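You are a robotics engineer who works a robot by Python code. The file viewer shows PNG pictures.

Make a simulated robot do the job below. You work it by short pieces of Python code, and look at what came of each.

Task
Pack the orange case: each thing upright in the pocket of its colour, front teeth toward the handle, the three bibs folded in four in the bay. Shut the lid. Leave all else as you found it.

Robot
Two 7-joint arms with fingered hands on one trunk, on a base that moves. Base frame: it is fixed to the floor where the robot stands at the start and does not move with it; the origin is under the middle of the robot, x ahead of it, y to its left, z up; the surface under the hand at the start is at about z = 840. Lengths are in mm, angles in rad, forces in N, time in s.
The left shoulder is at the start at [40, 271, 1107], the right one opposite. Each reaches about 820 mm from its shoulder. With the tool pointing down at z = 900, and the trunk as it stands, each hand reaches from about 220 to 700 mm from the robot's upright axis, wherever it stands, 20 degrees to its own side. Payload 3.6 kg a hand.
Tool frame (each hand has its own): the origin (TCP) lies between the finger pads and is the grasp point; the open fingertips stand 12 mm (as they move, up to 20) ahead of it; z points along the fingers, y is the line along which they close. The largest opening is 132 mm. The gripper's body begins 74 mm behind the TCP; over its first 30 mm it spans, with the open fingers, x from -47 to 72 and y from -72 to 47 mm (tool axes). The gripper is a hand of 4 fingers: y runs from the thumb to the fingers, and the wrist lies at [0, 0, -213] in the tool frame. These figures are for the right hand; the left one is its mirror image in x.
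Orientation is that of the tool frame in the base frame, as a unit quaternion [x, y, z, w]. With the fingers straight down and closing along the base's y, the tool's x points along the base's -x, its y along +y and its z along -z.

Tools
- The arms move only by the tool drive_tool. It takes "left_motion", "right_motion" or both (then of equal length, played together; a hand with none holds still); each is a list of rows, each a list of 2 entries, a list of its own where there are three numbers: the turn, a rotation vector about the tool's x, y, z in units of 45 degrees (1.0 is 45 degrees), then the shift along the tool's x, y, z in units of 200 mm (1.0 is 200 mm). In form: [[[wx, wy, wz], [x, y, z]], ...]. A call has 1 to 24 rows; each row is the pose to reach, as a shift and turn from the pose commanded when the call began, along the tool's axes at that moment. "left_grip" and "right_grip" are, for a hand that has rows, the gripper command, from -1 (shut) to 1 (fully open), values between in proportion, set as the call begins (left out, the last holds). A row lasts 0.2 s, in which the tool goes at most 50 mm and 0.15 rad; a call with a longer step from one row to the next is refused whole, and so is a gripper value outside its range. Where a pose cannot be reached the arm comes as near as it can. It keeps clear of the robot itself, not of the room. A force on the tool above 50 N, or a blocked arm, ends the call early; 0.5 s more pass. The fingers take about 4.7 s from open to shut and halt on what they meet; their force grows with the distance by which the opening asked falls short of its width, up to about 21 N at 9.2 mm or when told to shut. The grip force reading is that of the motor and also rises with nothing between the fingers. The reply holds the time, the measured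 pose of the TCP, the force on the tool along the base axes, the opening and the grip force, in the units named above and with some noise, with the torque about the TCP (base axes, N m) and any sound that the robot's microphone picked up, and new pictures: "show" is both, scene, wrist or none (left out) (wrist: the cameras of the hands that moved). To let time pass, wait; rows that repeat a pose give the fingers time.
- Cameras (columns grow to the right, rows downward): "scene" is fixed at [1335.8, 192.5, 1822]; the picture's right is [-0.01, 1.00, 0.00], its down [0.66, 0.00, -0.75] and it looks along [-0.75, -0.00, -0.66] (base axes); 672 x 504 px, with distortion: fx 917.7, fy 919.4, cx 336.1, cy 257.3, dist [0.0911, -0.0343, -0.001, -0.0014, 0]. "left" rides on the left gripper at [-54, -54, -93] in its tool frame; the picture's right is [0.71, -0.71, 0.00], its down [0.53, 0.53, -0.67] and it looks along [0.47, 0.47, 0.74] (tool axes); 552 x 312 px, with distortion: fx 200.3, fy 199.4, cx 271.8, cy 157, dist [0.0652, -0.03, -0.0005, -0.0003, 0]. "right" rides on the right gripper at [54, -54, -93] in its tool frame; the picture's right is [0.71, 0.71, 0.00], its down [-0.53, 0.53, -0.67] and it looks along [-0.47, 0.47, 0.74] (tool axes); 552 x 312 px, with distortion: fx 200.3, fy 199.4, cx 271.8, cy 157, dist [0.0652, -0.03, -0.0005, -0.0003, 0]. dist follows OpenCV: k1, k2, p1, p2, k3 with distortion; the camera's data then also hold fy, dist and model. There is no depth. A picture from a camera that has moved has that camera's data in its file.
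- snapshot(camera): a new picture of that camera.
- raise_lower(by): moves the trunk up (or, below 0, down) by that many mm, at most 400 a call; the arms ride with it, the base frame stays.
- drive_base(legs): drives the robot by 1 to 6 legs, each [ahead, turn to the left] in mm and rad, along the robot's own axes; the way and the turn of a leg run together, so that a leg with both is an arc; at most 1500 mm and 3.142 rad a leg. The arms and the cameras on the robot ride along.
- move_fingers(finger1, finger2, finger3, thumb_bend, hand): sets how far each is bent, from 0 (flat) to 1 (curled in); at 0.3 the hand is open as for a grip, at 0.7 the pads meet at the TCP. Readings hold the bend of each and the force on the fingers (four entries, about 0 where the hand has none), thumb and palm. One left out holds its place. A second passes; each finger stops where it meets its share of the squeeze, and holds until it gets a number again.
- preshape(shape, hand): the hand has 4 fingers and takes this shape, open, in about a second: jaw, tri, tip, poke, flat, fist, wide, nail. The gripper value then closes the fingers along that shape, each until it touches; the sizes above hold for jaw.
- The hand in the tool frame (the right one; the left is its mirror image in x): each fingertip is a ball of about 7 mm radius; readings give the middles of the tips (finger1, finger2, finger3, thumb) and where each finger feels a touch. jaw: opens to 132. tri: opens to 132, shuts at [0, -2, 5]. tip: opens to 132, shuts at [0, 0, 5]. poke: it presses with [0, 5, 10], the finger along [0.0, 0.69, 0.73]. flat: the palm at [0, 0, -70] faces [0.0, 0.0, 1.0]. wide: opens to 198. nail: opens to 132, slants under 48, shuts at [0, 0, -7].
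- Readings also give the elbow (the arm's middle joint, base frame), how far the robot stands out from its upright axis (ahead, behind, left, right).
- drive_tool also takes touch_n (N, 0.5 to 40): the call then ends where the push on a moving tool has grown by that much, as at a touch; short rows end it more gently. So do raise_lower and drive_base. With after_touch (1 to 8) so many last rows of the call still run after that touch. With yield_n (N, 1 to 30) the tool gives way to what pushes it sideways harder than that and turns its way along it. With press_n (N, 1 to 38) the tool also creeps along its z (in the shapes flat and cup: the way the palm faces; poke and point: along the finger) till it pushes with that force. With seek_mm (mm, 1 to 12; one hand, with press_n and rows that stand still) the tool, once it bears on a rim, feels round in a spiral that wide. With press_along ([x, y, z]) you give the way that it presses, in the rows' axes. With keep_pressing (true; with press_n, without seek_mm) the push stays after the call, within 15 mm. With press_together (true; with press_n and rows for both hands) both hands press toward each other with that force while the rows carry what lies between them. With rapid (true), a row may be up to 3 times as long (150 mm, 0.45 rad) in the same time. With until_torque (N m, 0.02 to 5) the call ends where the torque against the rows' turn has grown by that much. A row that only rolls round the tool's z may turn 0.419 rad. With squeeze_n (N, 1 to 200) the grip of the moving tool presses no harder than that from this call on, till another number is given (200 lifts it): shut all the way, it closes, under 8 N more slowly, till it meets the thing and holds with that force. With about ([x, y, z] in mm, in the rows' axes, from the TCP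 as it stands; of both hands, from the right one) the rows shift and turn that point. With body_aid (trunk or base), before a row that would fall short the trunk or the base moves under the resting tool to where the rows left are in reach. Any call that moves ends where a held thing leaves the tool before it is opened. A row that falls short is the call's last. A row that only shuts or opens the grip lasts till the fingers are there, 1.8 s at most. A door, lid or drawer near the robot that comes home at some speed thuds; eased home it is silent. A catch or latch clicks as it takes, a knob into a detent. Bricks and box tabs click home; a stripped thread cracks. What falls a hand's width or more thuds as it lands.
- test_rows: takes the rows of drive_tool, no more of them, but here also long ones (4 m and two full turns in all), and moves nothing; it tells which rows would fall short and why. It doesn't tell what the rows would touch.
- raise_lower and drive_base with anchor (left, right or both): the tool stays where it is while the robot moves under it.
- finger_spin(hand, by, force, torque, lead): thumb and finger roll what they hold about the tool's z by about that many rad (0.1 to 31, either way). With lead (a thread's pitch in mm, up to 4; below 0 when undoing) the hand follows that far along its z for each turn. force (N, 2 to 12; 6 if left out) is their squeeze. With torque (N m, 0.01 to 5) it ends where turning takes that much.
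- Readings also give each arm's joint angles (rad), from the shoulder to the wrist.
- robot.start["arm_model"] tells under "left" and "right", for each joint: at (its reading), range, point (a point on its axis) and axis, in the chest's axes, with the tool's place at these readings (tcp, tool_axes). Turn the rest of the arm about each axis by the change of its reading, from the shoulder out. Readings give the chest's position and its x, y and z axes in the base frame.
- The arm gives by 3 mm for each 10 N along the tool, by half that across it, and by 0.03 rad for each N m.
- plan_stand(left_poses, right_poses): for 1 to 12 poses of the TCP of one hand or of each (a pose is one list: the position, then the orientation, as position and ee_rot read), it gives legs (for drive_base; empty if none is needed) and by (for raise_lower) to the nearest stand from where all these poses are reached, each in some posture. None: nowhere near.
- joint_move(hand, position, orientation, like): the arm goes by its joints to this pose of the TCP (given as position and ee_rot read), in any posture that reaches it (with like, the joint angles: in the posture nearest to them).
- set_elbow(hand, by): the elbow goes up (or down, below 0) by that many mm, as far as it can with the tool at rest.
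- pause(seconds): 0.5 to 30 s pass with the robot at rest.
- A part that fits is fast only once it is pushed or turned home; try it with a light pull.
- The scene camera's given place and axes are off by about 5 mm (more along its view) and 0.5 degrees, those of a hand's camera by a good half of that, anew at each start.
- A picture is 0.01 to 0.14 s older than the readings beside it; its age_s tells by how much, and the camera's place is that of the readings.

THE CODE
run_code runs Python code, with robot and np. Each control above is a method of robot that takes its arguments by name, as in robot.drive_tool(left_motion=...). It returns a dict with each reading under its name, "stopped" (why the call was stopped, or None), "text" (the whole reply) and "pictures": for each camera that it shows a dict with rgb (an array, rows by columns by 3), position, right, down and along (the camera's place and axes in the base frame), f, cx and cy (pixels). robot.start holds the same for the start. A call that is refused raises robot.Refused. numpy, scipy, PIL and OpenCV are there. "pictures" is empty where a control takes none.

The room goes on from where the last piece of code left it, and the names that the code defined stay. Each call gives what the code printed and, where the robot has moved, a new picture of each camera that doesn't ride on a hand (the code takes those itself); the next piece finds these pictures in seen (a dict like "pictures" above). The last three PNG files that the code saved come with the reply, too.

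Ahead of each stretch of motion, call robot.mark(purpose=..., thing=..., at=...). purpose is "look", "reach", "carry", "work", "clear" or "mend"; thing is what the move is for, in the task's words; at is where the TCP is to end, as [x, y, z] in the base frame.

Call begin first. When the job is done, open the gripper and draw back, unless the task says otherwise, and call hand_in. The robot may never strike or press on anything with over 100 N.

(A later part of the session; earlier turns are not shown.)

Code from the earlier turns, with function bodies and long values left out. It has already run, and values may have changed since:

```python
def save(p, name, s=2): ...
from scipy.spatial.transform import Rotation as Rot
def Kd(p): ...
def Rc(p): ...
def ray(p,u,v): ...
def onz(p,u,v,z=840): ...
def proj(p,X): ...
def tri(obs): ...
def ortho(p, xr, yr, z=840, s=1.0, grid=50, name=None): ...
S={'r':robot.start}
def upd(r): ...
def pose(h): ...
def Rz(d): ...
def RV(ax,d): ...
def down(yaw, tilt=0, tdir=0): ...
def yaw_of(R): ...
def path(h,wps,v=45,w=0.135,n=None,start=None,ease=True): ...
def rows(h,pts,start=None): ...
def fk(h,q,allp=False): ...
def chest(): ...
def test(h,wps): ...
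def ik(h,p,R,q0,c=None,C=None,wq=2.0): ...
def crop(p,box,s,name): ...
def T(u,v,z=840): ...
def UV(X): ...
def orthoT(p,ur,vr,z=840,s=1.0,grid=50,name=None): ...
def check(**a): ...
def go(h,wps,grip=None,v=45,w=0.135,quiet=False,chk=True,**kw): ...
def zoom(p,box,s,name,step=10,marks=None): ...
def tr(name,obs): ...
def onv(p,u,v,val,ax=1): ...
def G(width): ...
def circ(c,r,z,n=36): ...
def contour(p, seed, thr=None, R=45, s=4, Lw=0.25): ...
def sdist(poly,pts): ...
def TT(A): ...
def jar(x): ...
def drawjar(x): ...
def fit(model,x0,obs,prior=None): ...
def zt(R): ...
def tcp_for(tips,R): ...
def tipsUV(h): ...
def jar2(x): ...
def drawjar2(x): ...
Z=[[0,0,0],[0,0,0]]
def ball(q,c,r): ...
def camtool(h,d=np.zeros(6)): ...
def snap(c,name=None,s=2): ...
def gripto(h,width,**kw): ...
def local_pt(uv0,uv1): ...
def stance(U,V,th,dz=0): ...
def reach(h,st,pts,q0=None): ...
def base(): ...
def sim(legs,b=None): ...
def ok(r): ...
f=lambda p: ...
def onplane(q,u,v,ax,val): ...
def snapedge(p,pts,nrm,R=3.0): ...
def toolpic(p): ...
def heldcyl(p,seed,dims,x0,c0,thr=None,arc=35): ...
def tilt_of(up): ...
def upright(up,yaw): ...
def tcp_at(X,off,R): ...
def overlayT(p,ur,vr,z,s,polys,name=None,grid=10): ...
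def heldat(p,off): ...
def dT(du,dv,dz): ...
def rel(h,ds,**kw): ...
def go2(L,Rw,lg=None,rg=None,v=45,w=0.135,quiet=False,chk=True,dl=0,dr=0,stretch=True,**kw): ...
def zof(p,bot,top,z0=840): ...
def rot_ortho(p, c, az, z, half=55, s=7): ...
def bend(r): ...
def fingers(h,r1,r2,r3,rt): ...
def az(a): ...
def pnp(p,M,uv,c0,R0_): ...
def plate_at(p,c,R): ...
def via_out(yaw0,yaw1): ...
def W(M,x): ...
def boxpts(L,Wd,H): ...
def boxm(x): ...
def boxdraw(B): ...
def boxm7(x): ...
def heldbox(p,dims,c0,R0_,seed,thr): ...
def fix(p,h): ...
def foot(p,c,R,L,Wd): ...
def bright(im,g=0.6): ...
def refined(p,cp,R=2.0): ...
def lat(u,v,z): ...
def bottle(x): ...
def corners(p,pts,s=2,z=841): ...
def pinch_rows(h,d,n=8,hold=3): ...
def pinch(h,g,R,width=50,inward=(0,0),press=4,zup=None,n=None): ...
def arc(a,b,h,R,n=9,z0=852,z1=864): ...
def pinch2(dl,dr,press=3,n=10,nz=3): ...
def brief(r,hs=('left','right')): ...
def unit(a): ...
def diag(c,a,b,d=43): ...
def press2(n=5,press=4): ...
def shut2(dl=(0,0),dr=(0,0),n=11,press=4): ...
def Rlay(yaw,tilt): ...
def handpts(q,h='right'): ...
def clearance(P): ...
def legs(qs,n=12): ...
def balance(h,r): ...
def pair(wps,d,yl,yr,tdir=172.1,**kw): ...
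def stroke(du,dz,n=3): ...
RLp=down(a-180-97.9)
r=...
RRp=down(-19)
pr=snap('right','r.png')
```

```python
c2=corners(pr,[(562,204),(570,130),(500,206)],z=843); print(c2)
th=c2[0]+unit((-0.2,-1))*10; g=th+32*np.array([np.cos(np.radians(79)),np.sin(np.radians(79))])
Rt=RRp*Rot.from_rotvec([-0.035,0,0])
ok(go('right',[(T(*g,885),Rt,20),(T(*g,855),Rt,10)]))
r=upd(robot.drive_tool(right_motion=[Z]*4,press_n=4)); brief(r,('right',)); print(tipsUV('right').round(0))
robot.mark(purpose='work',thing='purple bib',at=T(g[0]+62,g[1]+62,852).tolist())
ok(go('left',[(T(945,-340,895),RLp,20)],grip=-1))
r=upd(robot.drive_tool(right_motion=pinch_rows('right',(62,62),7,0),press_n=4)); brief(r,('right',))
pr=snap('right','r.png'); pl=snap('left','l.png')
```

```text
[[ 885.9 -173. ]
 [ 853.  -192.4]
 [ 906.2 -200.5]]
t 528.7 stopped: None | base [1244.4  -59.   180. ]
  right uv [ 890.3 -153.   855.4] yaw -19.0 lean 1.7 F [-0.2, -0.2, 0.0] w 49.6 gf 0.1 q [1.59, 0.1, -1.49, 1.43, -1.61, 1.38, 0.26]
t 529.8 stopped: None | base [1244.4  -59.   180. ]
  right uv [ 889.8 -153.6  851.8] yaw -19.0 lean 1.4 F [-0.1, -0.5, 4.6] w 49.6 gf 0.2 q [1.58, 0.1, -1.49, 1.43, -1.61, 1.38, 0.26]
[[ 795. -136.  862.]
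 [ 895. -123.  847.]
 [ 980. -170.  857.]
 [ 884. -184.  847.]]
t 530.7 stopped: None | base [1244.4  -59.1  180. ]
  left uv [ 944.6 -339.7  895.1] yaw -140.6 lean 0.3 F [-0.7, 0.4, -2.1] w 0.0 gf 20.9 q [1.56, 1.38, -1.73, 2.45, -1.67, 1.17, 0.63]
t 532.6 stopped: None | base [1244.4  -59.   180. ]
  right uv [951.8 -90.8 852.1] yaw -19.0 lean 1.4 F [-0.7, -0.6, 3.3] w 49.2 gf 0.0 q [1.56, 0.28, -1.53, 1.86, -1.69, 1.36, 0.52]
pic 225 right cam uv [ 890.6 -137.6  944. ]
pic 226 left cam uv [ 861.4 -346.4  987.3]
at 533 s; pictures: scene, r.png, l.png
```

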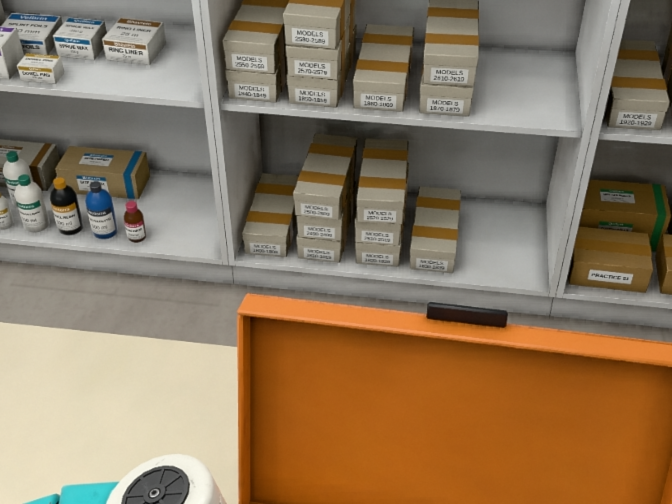

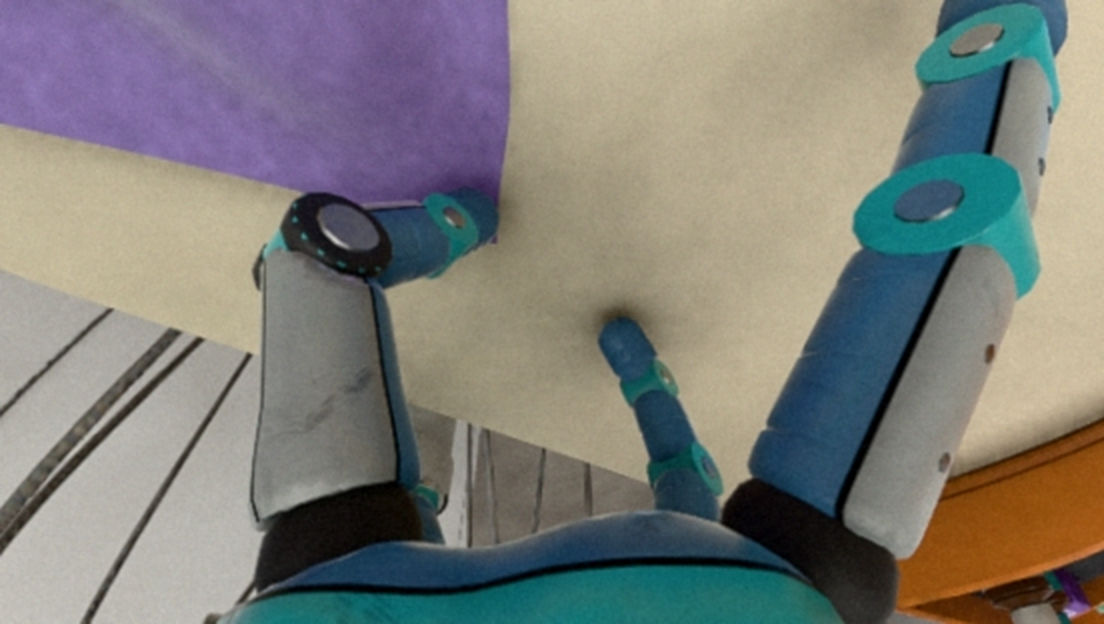

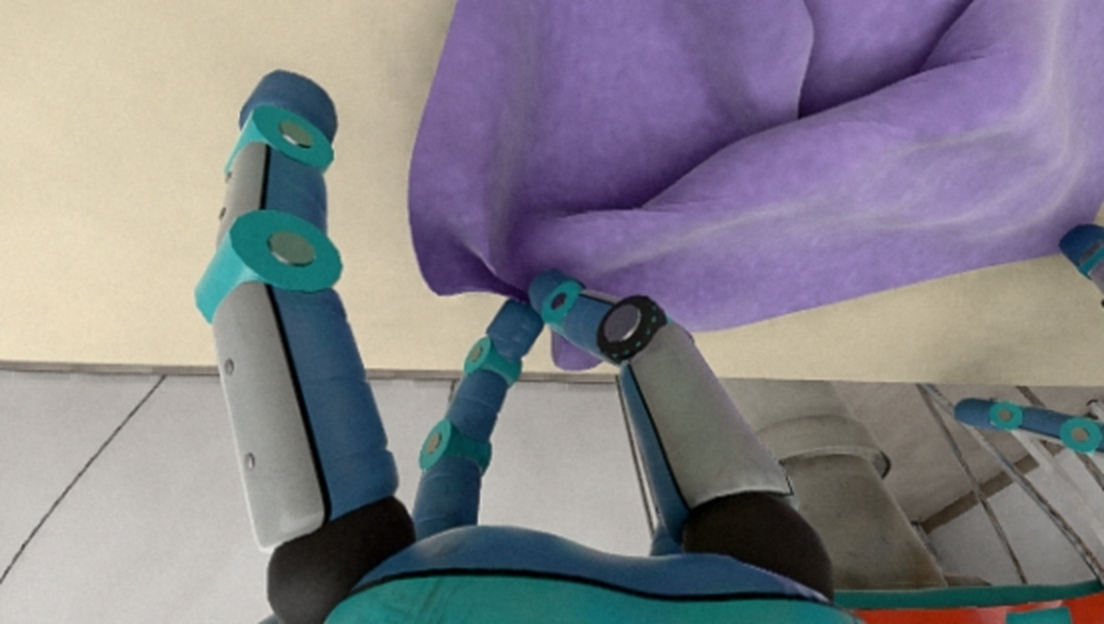

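```python
e=corners(pr,[(497,243),(510,60),(150,160)],z=841); print(e, corners(pr,[(180,30),(300,130)],z=848))
g,a,n2=diag(e[0],e[1],e[2],42); print(g,a); RRp=down(a+180-97.9)
robot.mark(purpose='reach',thing='purple bib',at=T(*g,851).tolist())
ok(go('right',[(T(951,-92,872),Rt,10),(T(g[0]+4,g[1]+8,878),RRp,18),(T(*g,854),RRp,9)]))
r=upd(robot.drive_tool(right_motion=[Z]*4,press_n=5)); brief(r,('right',))
pr=snap('right','r0.png')
r=upd(robot.drive_tool(right_motion=pinch_rows('right',14*n2,9),right_grip=-1,press_n=5)); brief(r,('right',))
R0_=UV(pose('right')[0])
ok(go('right',[(T(R0_[0],R0_[1],872),RRp,8),(T(R0_[0]+3,R0_[1]+10,915),RRp,18)],grip=-1))
pl=snap('left','l.png'); pr=snap('right','r.png')
```

```text
[[ 951.7 -110.9]
 [ 909.6 -131.2]
 [ 977.9 -193.4]] [[ 939.3 -185.8]
 [ 946.  -163.2]]
[ 935.  -149.5] -113.29546308543051
t 534.8 stopped: None | base [1244.4  -59.   180. ]
  right uv [ 935.3 -149.1  853.3] yaw -31.2 lean 0.6 F [-0.2, -0.1, 0.1] w 47.7 gf 0.1 q [1.58, 0.12, -1.5, 1.61, -1.65, 1.37, 0.64]
t 535.9 stopped: None | base [1244.4  -59.   180. ]
  right uv [ 934.9 -149.6  851.5] yaw -31.2 lean 0.3 F [0.0, 0.4, 4.8] w 49.6 gf 0.1 q [1.58, 0.12, -1.5, 1.61, -1.66, 1.36, 0.64]
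pic 227 right cam uv [ 865.8 -180.7  944.4]
t 538.8 stopped: None | base [1244.4  -59.   180. ]
  right uv [ 929.3 -162.2  853.9] yaw -31.2 lean 0.3 F [0.2, 0.3, 7.0] w 0.0 gf 21.1 q [1.59, 0.08, -1.49, 1.54, -1.64, 1.37, 0.61]
t 540.6 stopped: None | base [1244.4  -59.   180. ]
  right uv [ 932.6 -152.7  911.9] yaw -31.2 lean 0.3 F [-0.1, -0.1, -0.3] w 0.0 gf 20.9 q [1.66, 0.16, -1.4, 1.64, -1.56, 1.44, 0.64]
pic 228 left cam uv [ 861.4 -346.4  987.3]
pic 229 right cam uv [ 863.2 -182.9 1004.8]
at 541 s; pictures: scene, r0.png, l.png, r.png
```

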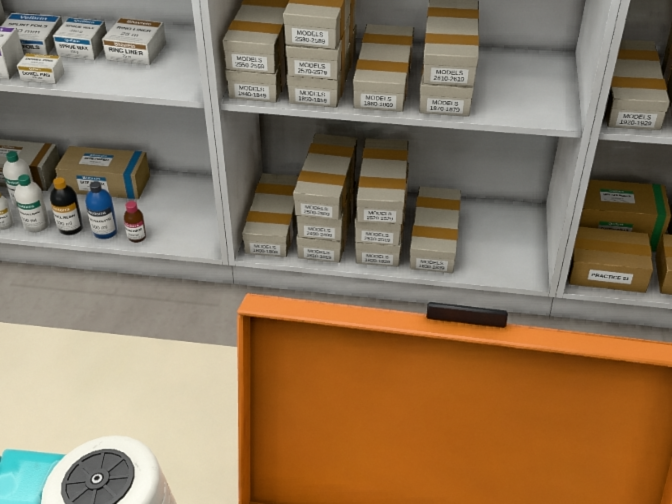

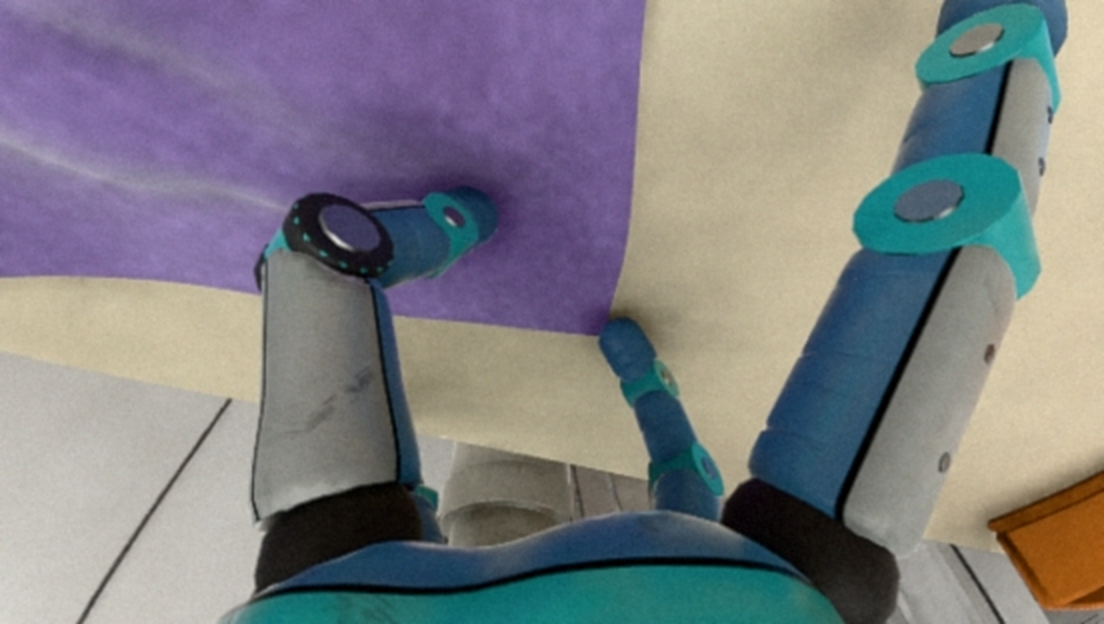

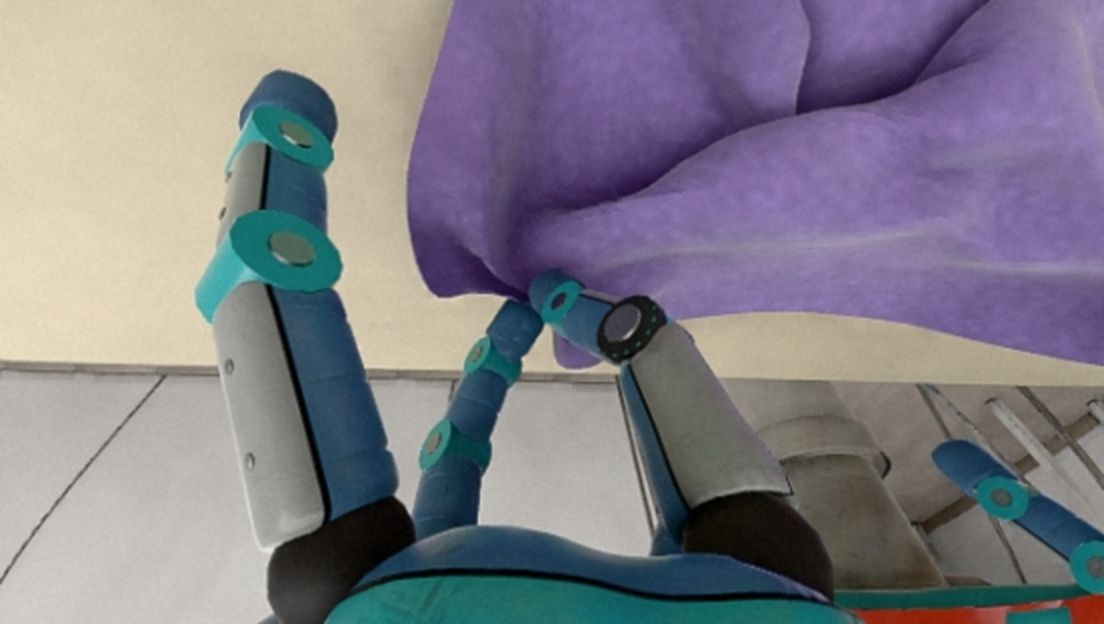

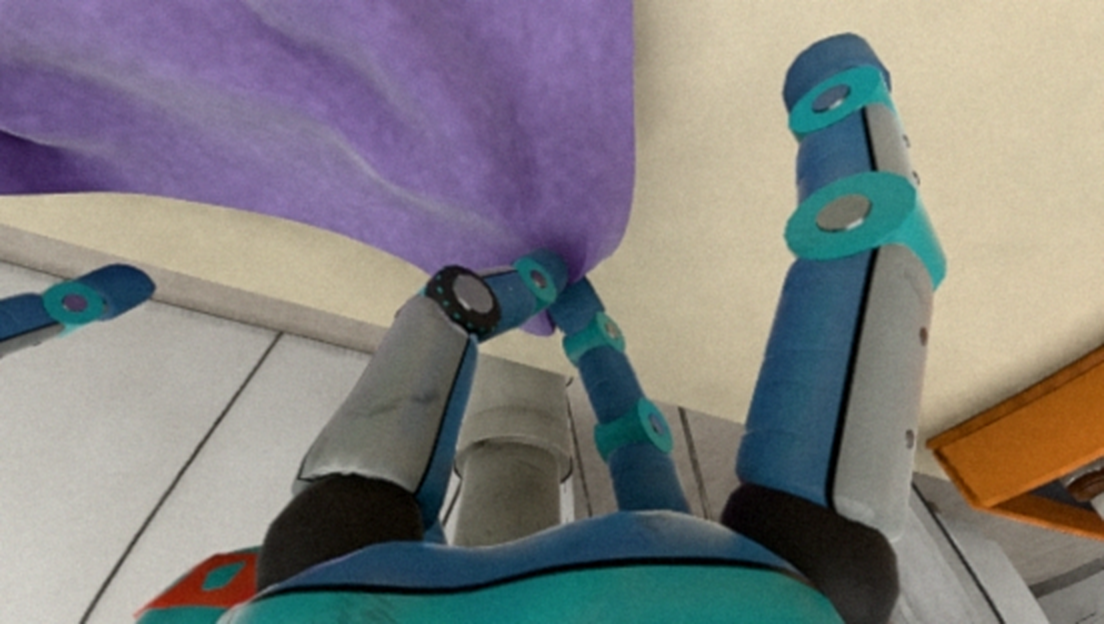

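```python
RLd=down(-143); RRd=down(-53)
robot.mark(purpose='work',thing='purple bib',at=T(720,44,1130).tolist())
r=go2([(T(900,-300,1040),RLd,34),(T(820,-225,1130),RLd,34),(T(715,-160,1135),RLd,30)],[(T(895,-104,1040),down(-45),34),(T(820,-24,1130),RRd,34),(T(715,45,1135),RRd,30)],lg=-1,rg=-1); ok(r)
pl=snap('left','l.png'); pr=snap('right','r.png')
```

```text
t 543.7 stopped: None | base [1244.4  -59.1  180. ]
  left uv [ 715.3 -159.2 1134.2] yaw -142.8 lean 0.2 F [-0.4, 2.7, -2.6] w 0.0 gf 21.3 q [2.01, 0.6, -1.51, 1.06, -1.1, 1.68, 0.1]
  right uv [ 715.1   45.1 1134.8] yaw -53.0 lean 0.3 F [0.2, -2.9, -0.4] w 0.0 gf 20.4 q [1.87, 0.61, -1.25, 1.09, -1.31, 1.82, 0.13]
pic 230 left cam uv [ 633.2 -163.  1227.6]
pic 231 right cam uv [ 639.7   41.8 1227.8]
at 544 s; pictures: scene, l.png, r.png
```

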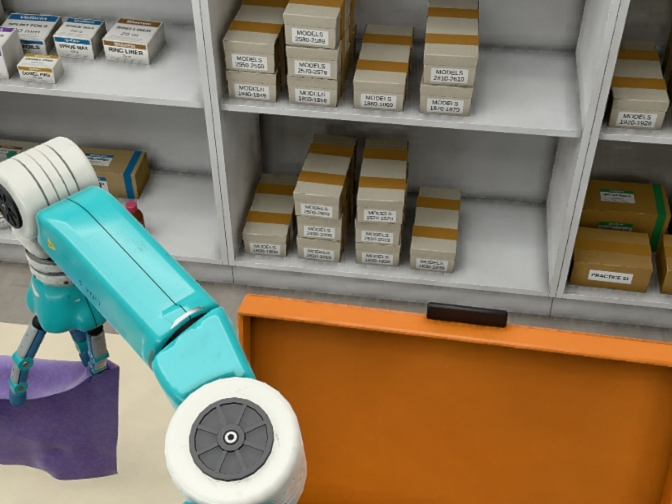

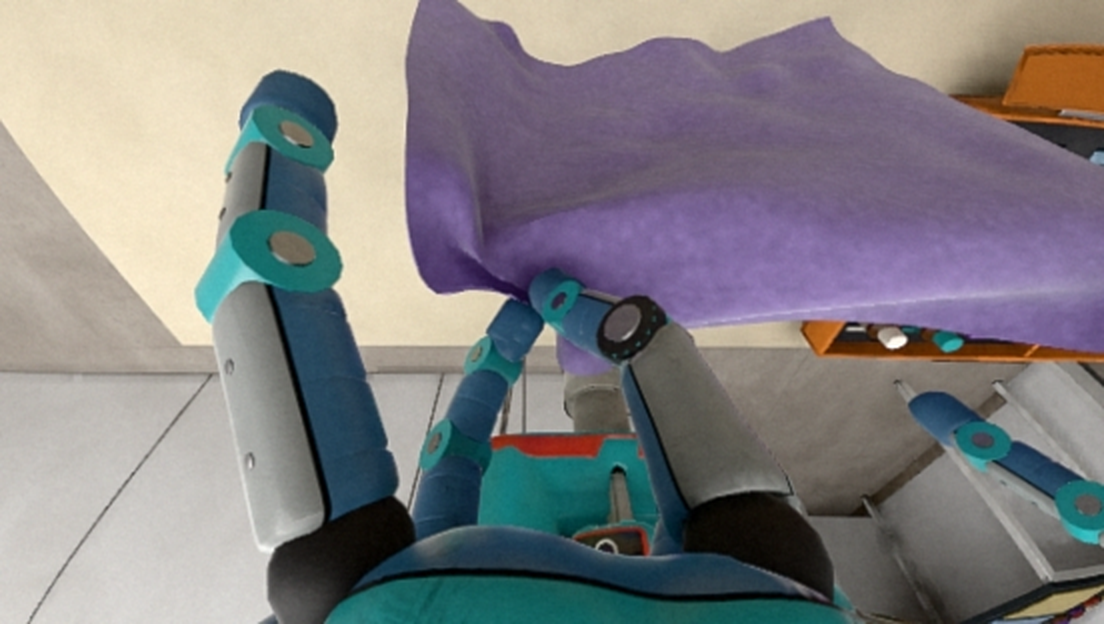

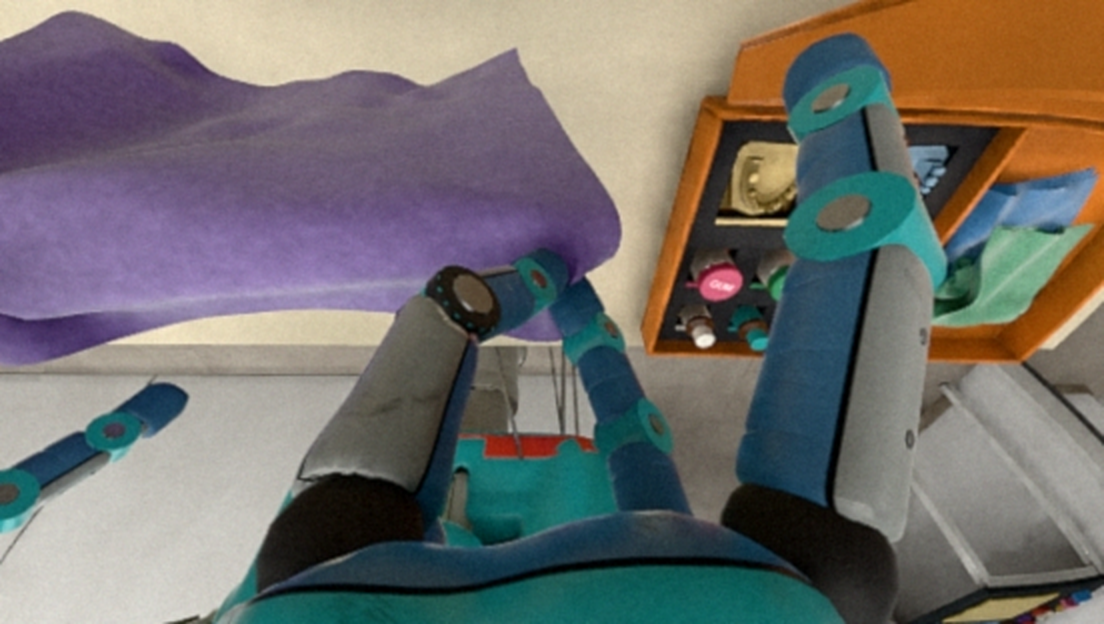

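```python
zoom(pr,(440,70,552,180),8,'a.png')
robot.mark(purpose='work',thing='purple bib',at=T(940,43,853).tolist())
prof=[(702,1100,18),(745,1068,18),(820,995,22),(895,915,22),(936,868,16)]
r=go2([(T(u,-158,z),RLd,s) for u,z,s in prof]+[(T(941,-158,852),RLd,8)],[(T(u,43,z),RRd,s) for u,z,s in prof]+[(T(941,43,854),RRd,8)],lg=-1,rg=-1); ok(r)
robot.mark(purpose='clear',thing='purple bib',at=T(957,59,852).tolist())
r=upd(robot.drive_tool(left_motion=pinch_rows('left',(16,-16),9,1),right_motion=pinch_rows('right',(16,16),9,1),left_grip=G(56),right_grip=G(56),press_n=3)); brief(r)
robot.mark(purpose='reach',thing='purple bib',at=T(850,56,851).tolist())
r=go2([(T(957,-174,885),RLd,14),(T(835,-190,1010),down(-110),30)],[(T(957,59,885),RRd,14),(T(835,70,1010),down(-85),30)],lg=G(62),rg=G(62)); ok(r)
pl=snap('left','l.png'); pr=snap('right','r.png')
```

```text
t 549.1 stopped: None | base [1244.4  -59.   180. ]
  left uv [ 940.6 -158.2  852.6] yaw -143.4 lean 0.2 F [-0.8, 1.2, -0.5] w 0.0 gf 21.5 q [1.7, 0.65, -1.79, 2.18, -1.69, 1.08, 1.08]
  right uv [939.6  41.7 855.3] yaw -52.9 lean 0.4 F [-0.5, -0.4, 3.5] w 0.0 gf 20.9 q [1.41, 0.72, -1.51, 2.22, -1.79, 1.36, 1.01]
t 551.6 stopped: None | base [1244.4  -59.   180. ]
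  left uv [ 956.  -174.3  851.1] yaw -143.4 lean 0.2 F [-1.6, 2.5, 4.3] w 53.6 gf 0.0 q [1.69, 0.69, -1.81, 2.26, -1.75, 1.08, 1.13]
  right uv [956.5  57.4 851.3] yaw -53.0 lean 0.3 F [-0.8, -1.2, 3.2] w 57.4 gf 0.1 q [1.39, 0.76, -1.53, 2.29, -1.83, 1.36, 1.04]
t 553.9 stopped: None | base [1244.4  -59.1  180. ]
  left uv [ 835.5 -190.7 1007.6] yaw -110.0 lean 0.3 F [-0.4, 0.4, -2.1] w 61.8 gf 0.1 q [1.91, 0.89, -1.63, 1.9, -1.21, 1.3, 1.1]
  right uv [ 835.    70.3 1009.4] yaw -85.1 lean 0.1 F [0.3, -0.1, -0.2] w 62.5 gf 0.0 q [1.64, 0.88, -1.28, 1.91, -1.37, 1.56, 1.14]
pic 232 left cam uv [ 766.1 -238.5 1099.7]
pic 233 right cam uv [ 769.5  108.6 1102.2]
at 554 s; pictures: scene, a.png, l.png, r.png
```

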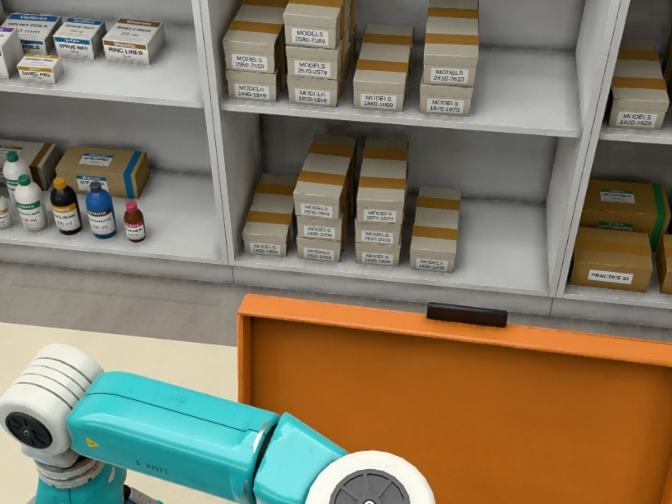

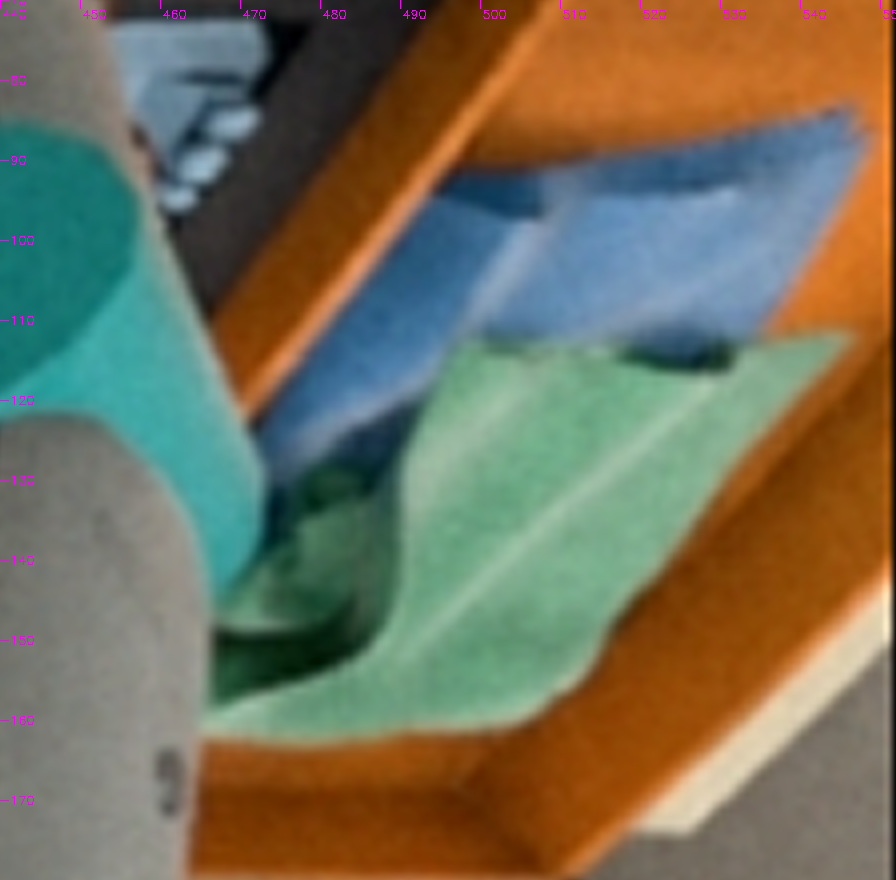

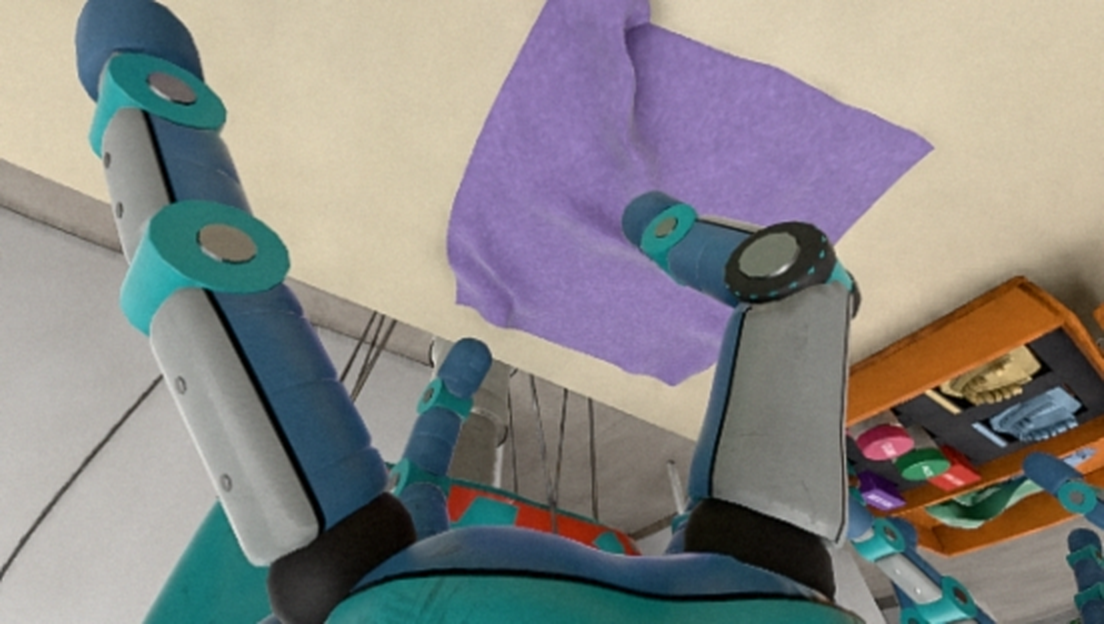

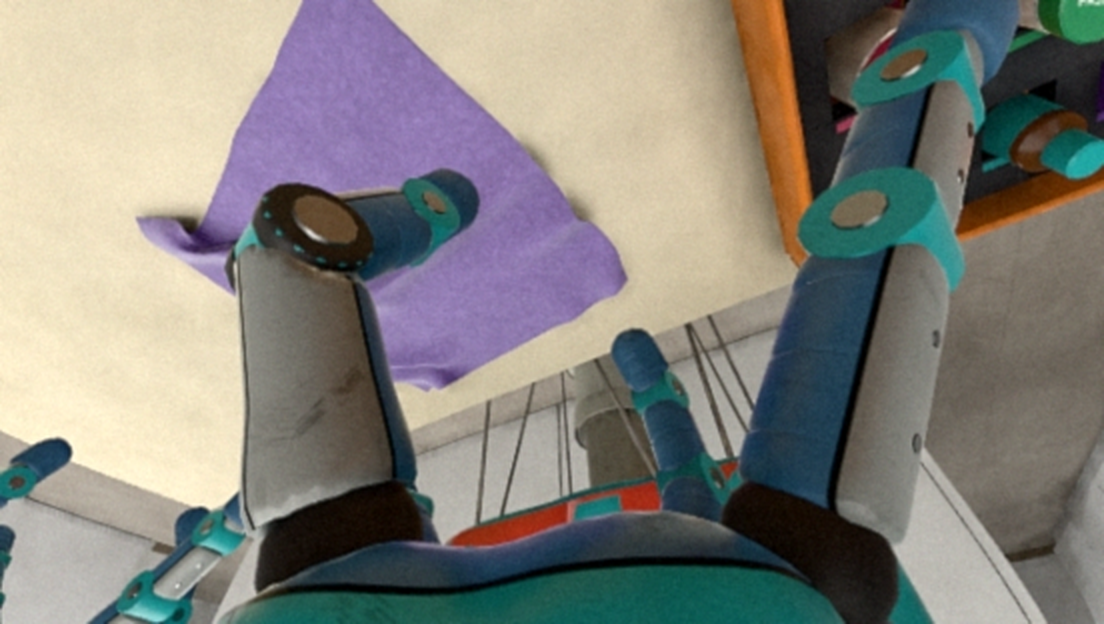

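```python
orthoT(pl,(680,1040),(-260,140),843,2.3,20,'a.png'); orthoT(pr,(680,1040),(-260,140),843,2.3,20,'b.png')
print('L',corners(pl,[(457,302),(675,385),(935,148),(546,2),(650,22),(450,225)],z=842)); print('R',corners(pr,[(136,217),(627,282),(435,390),(200,228)],z=842))
```

```text
L [[ 992.  -178.4]
 [ 973.6   59. ]
 [ 715.5   17.2]
 [ 785.  -224.3]
 [ 762.8 -175. ]
 [ 927.3 -213.5]]
R [[ 739.4 -206.9]
 [ 973.6   60.6]
 [ 997.5 -168.2]
 [ 767.3 -178.4]]
at 554 s; pictures: a.png, b.png
```

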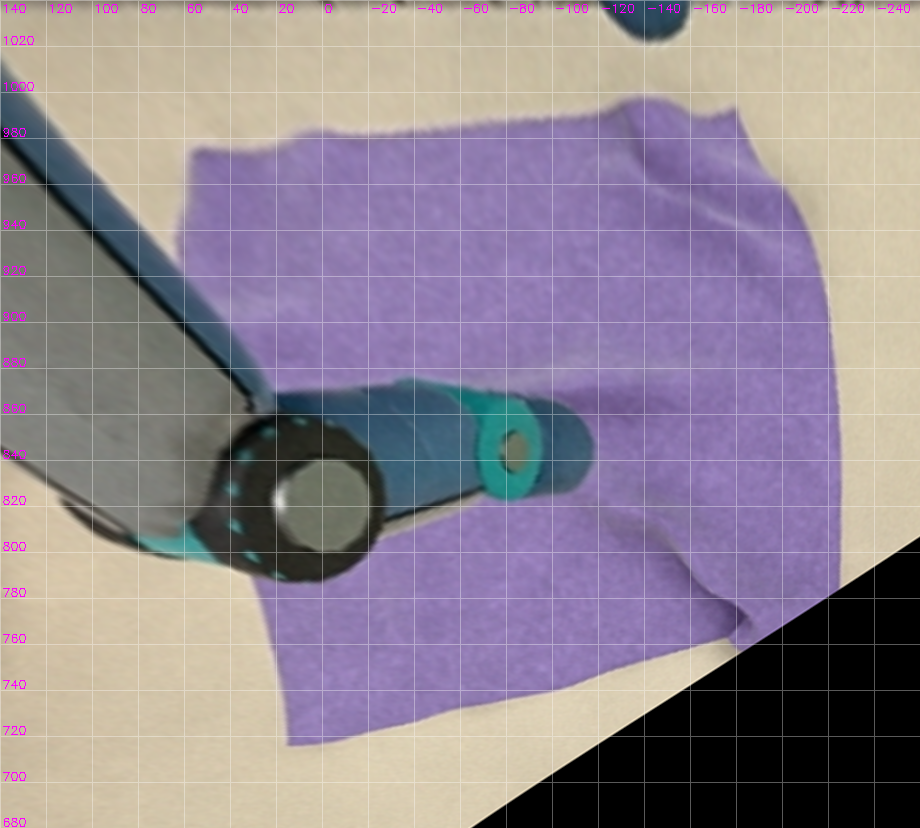

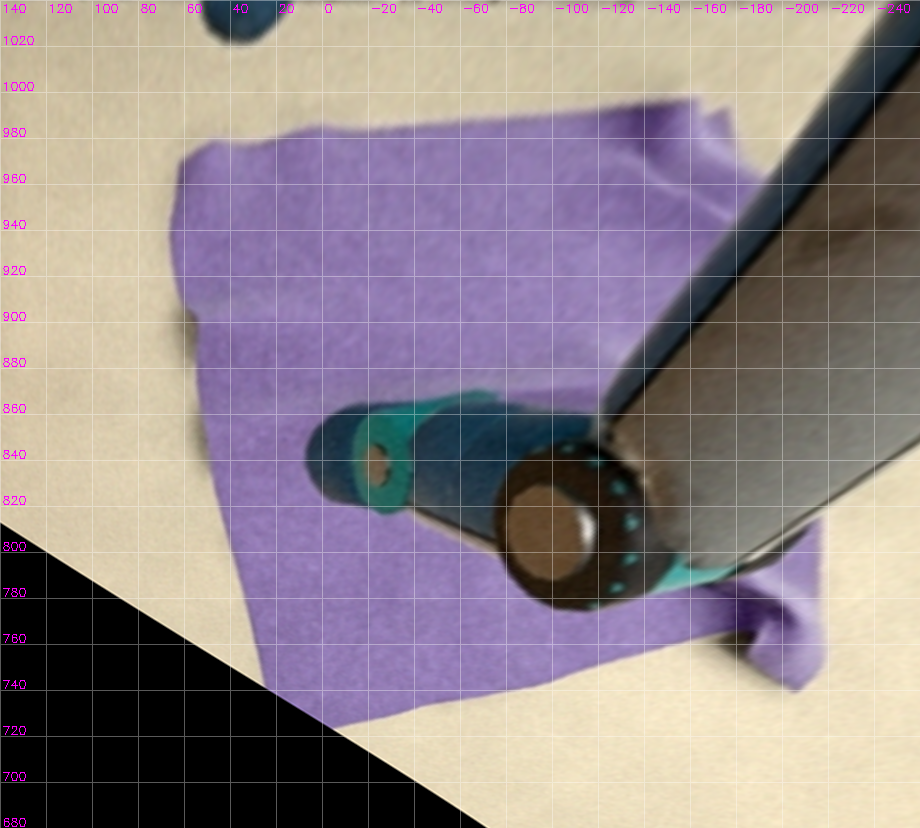

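```python
zoom(pr,(60,90,130,155),12,'a.png'); zoom(pl,(215,100,290,185),10,'b.png'); zoom(pl,(260,0,345,90),10,'c.png')
```

```text
at 554 s; pictures: a.png, b.png, c.png
```

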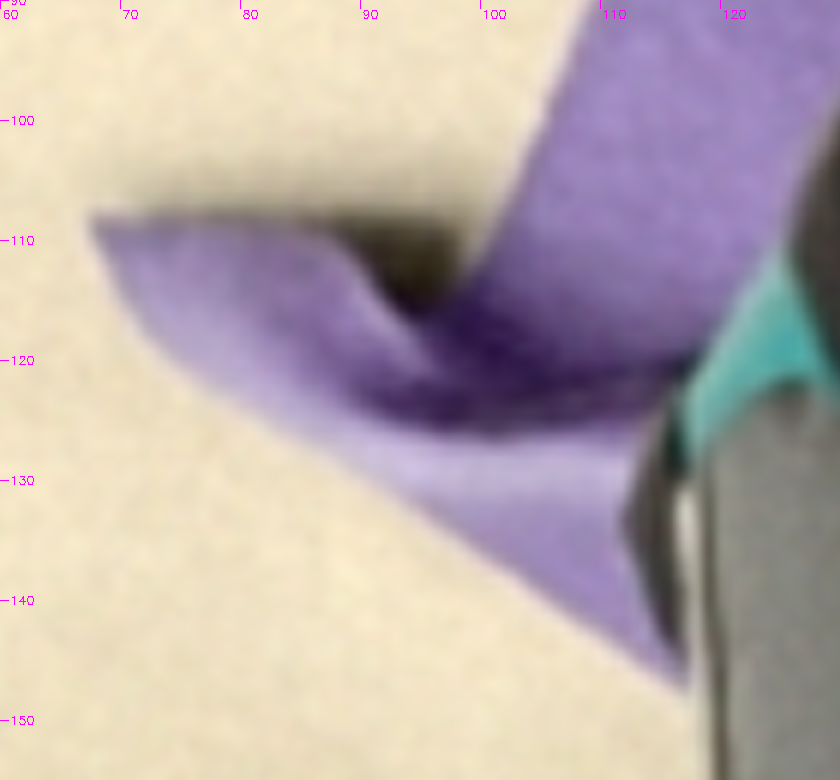

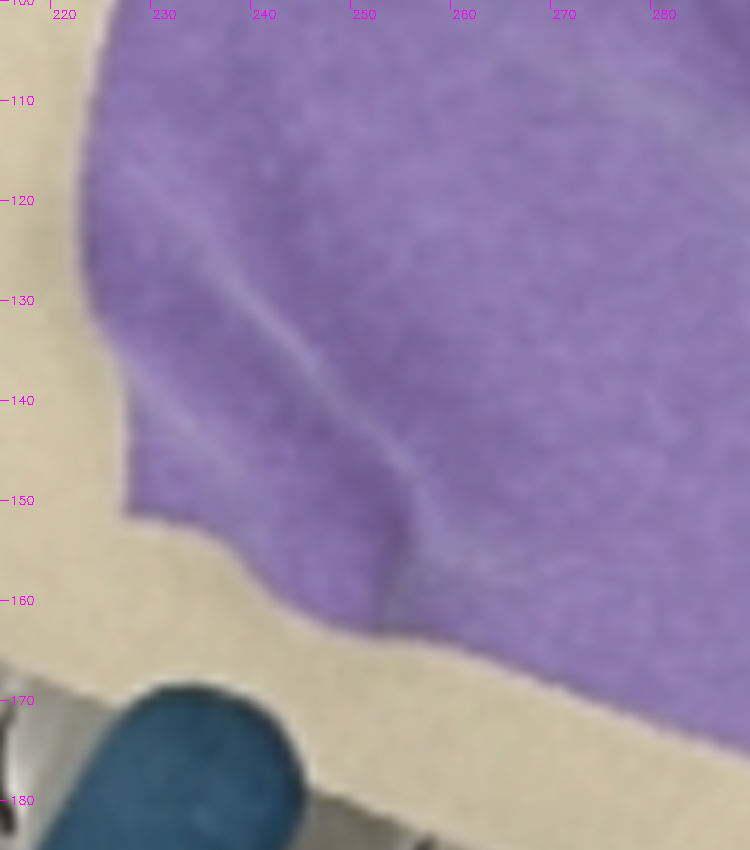

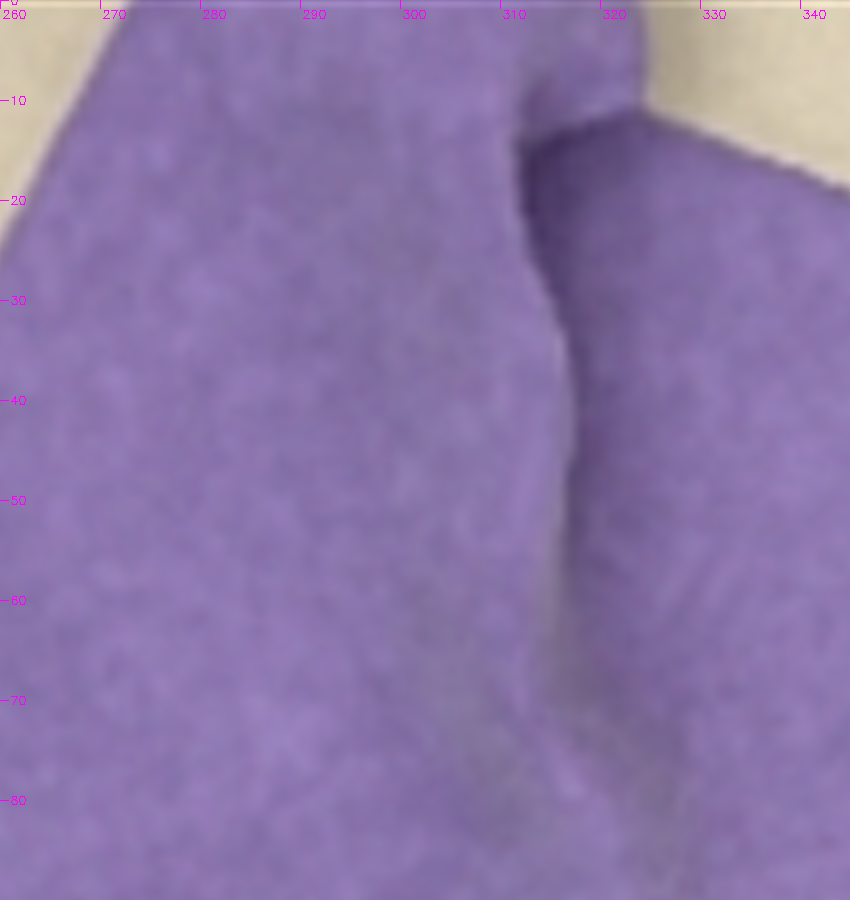

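```python
pl = snap('left','l.png'); pr = snap('right','r.png'); ps = snap('scene','s.png')
print(S['r']['text'])
```

```text
[[0, 0, 0], [0, 0, 0]] 'list' object has no attribute '__name__'
pic 234 left cam uv [ 766.1 -238.5 1099.7]
pic 235 right cam uv [ 769.5  108.6 1102.2]
pic 236 scene cam uv [1296.7  374.3 1822. ]
time: 553.9
left_position: [801.4, -303.7, 1007.6]
left_ee_rot: [0.819, 0.574, 0.003, 0.0]
left_force: [-0.4, 0.4, -2.1]
left_ft_torque: [-0.06, -0.07, 0.0]
left_width: 61.8
left_grip_force: 0.1
left_shape: tip
left_bend: [0.06, 0.51, 0.06, 0.51]
left_finger forces: [0.0, 0.1, 0.0, 0.0, 0.0, 0.0]
left_fingertips: [[-96.0, -0.3, -10.4], [-0.1, 38.0, 4.8], [96.1, 0.1, -9.5], [0.2, -38.2, 5.1]]
left_joint angles: [1.911, 0.89, -1.63, 1.901, -1.208, 1.302, 1.098]
left_elbow: [863.0, -579.9, 1288.0]
right_position: [836.7, -45.1, 1009.4]
right_ee_rot: [0.676, 0.737, 0.0, 0.001]
right_force: [0.3, -0.1, -0.2]
right_ft_torque: [0.03, 0.05, 0.01]
right_width: 62.5
right_grip_force: 0.0
right_shape: tip
right_bend: [0.09, 0.51, 0.06, 0.51]
right_finger forces: [0.0, 0.1, 0.0, 0.0, 0.0, 0.0]
right_fingertips: [[91.6, 0.0, -6.6], [0.3, 38.3, 4.7], [-95.2, -0.2, -7.4], [-0.6, -37.7, 5.8]]
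right_joint angles: [1.637, 0.885, -1.281, 1.908, -1.37, 1.559, 1.138]
right_elbow: [961.9, 216.0, 1222.1]
left joints allow a turn about the tool's z of: [4.189, -2.618]
right joints allow a turn about the tool's z of: [1.92, -4.189]
trunk travel left (down, up): [-417.0, 258.0]
robot x, y, heading: [1224.5, -229.6, 3.003]
stands out: [500.0, 260.0, 460.0, 470.0]
chest position: [1217.7, -235.0, 1140.2]
chest axes: [[-0.9896, 0.1399, -0.0323], [-0.14, -0.9902, 0.0], [-0.032, 0.0045, 0.9995]]
at 554 s; pictures: l.png, r.png, s.png
```

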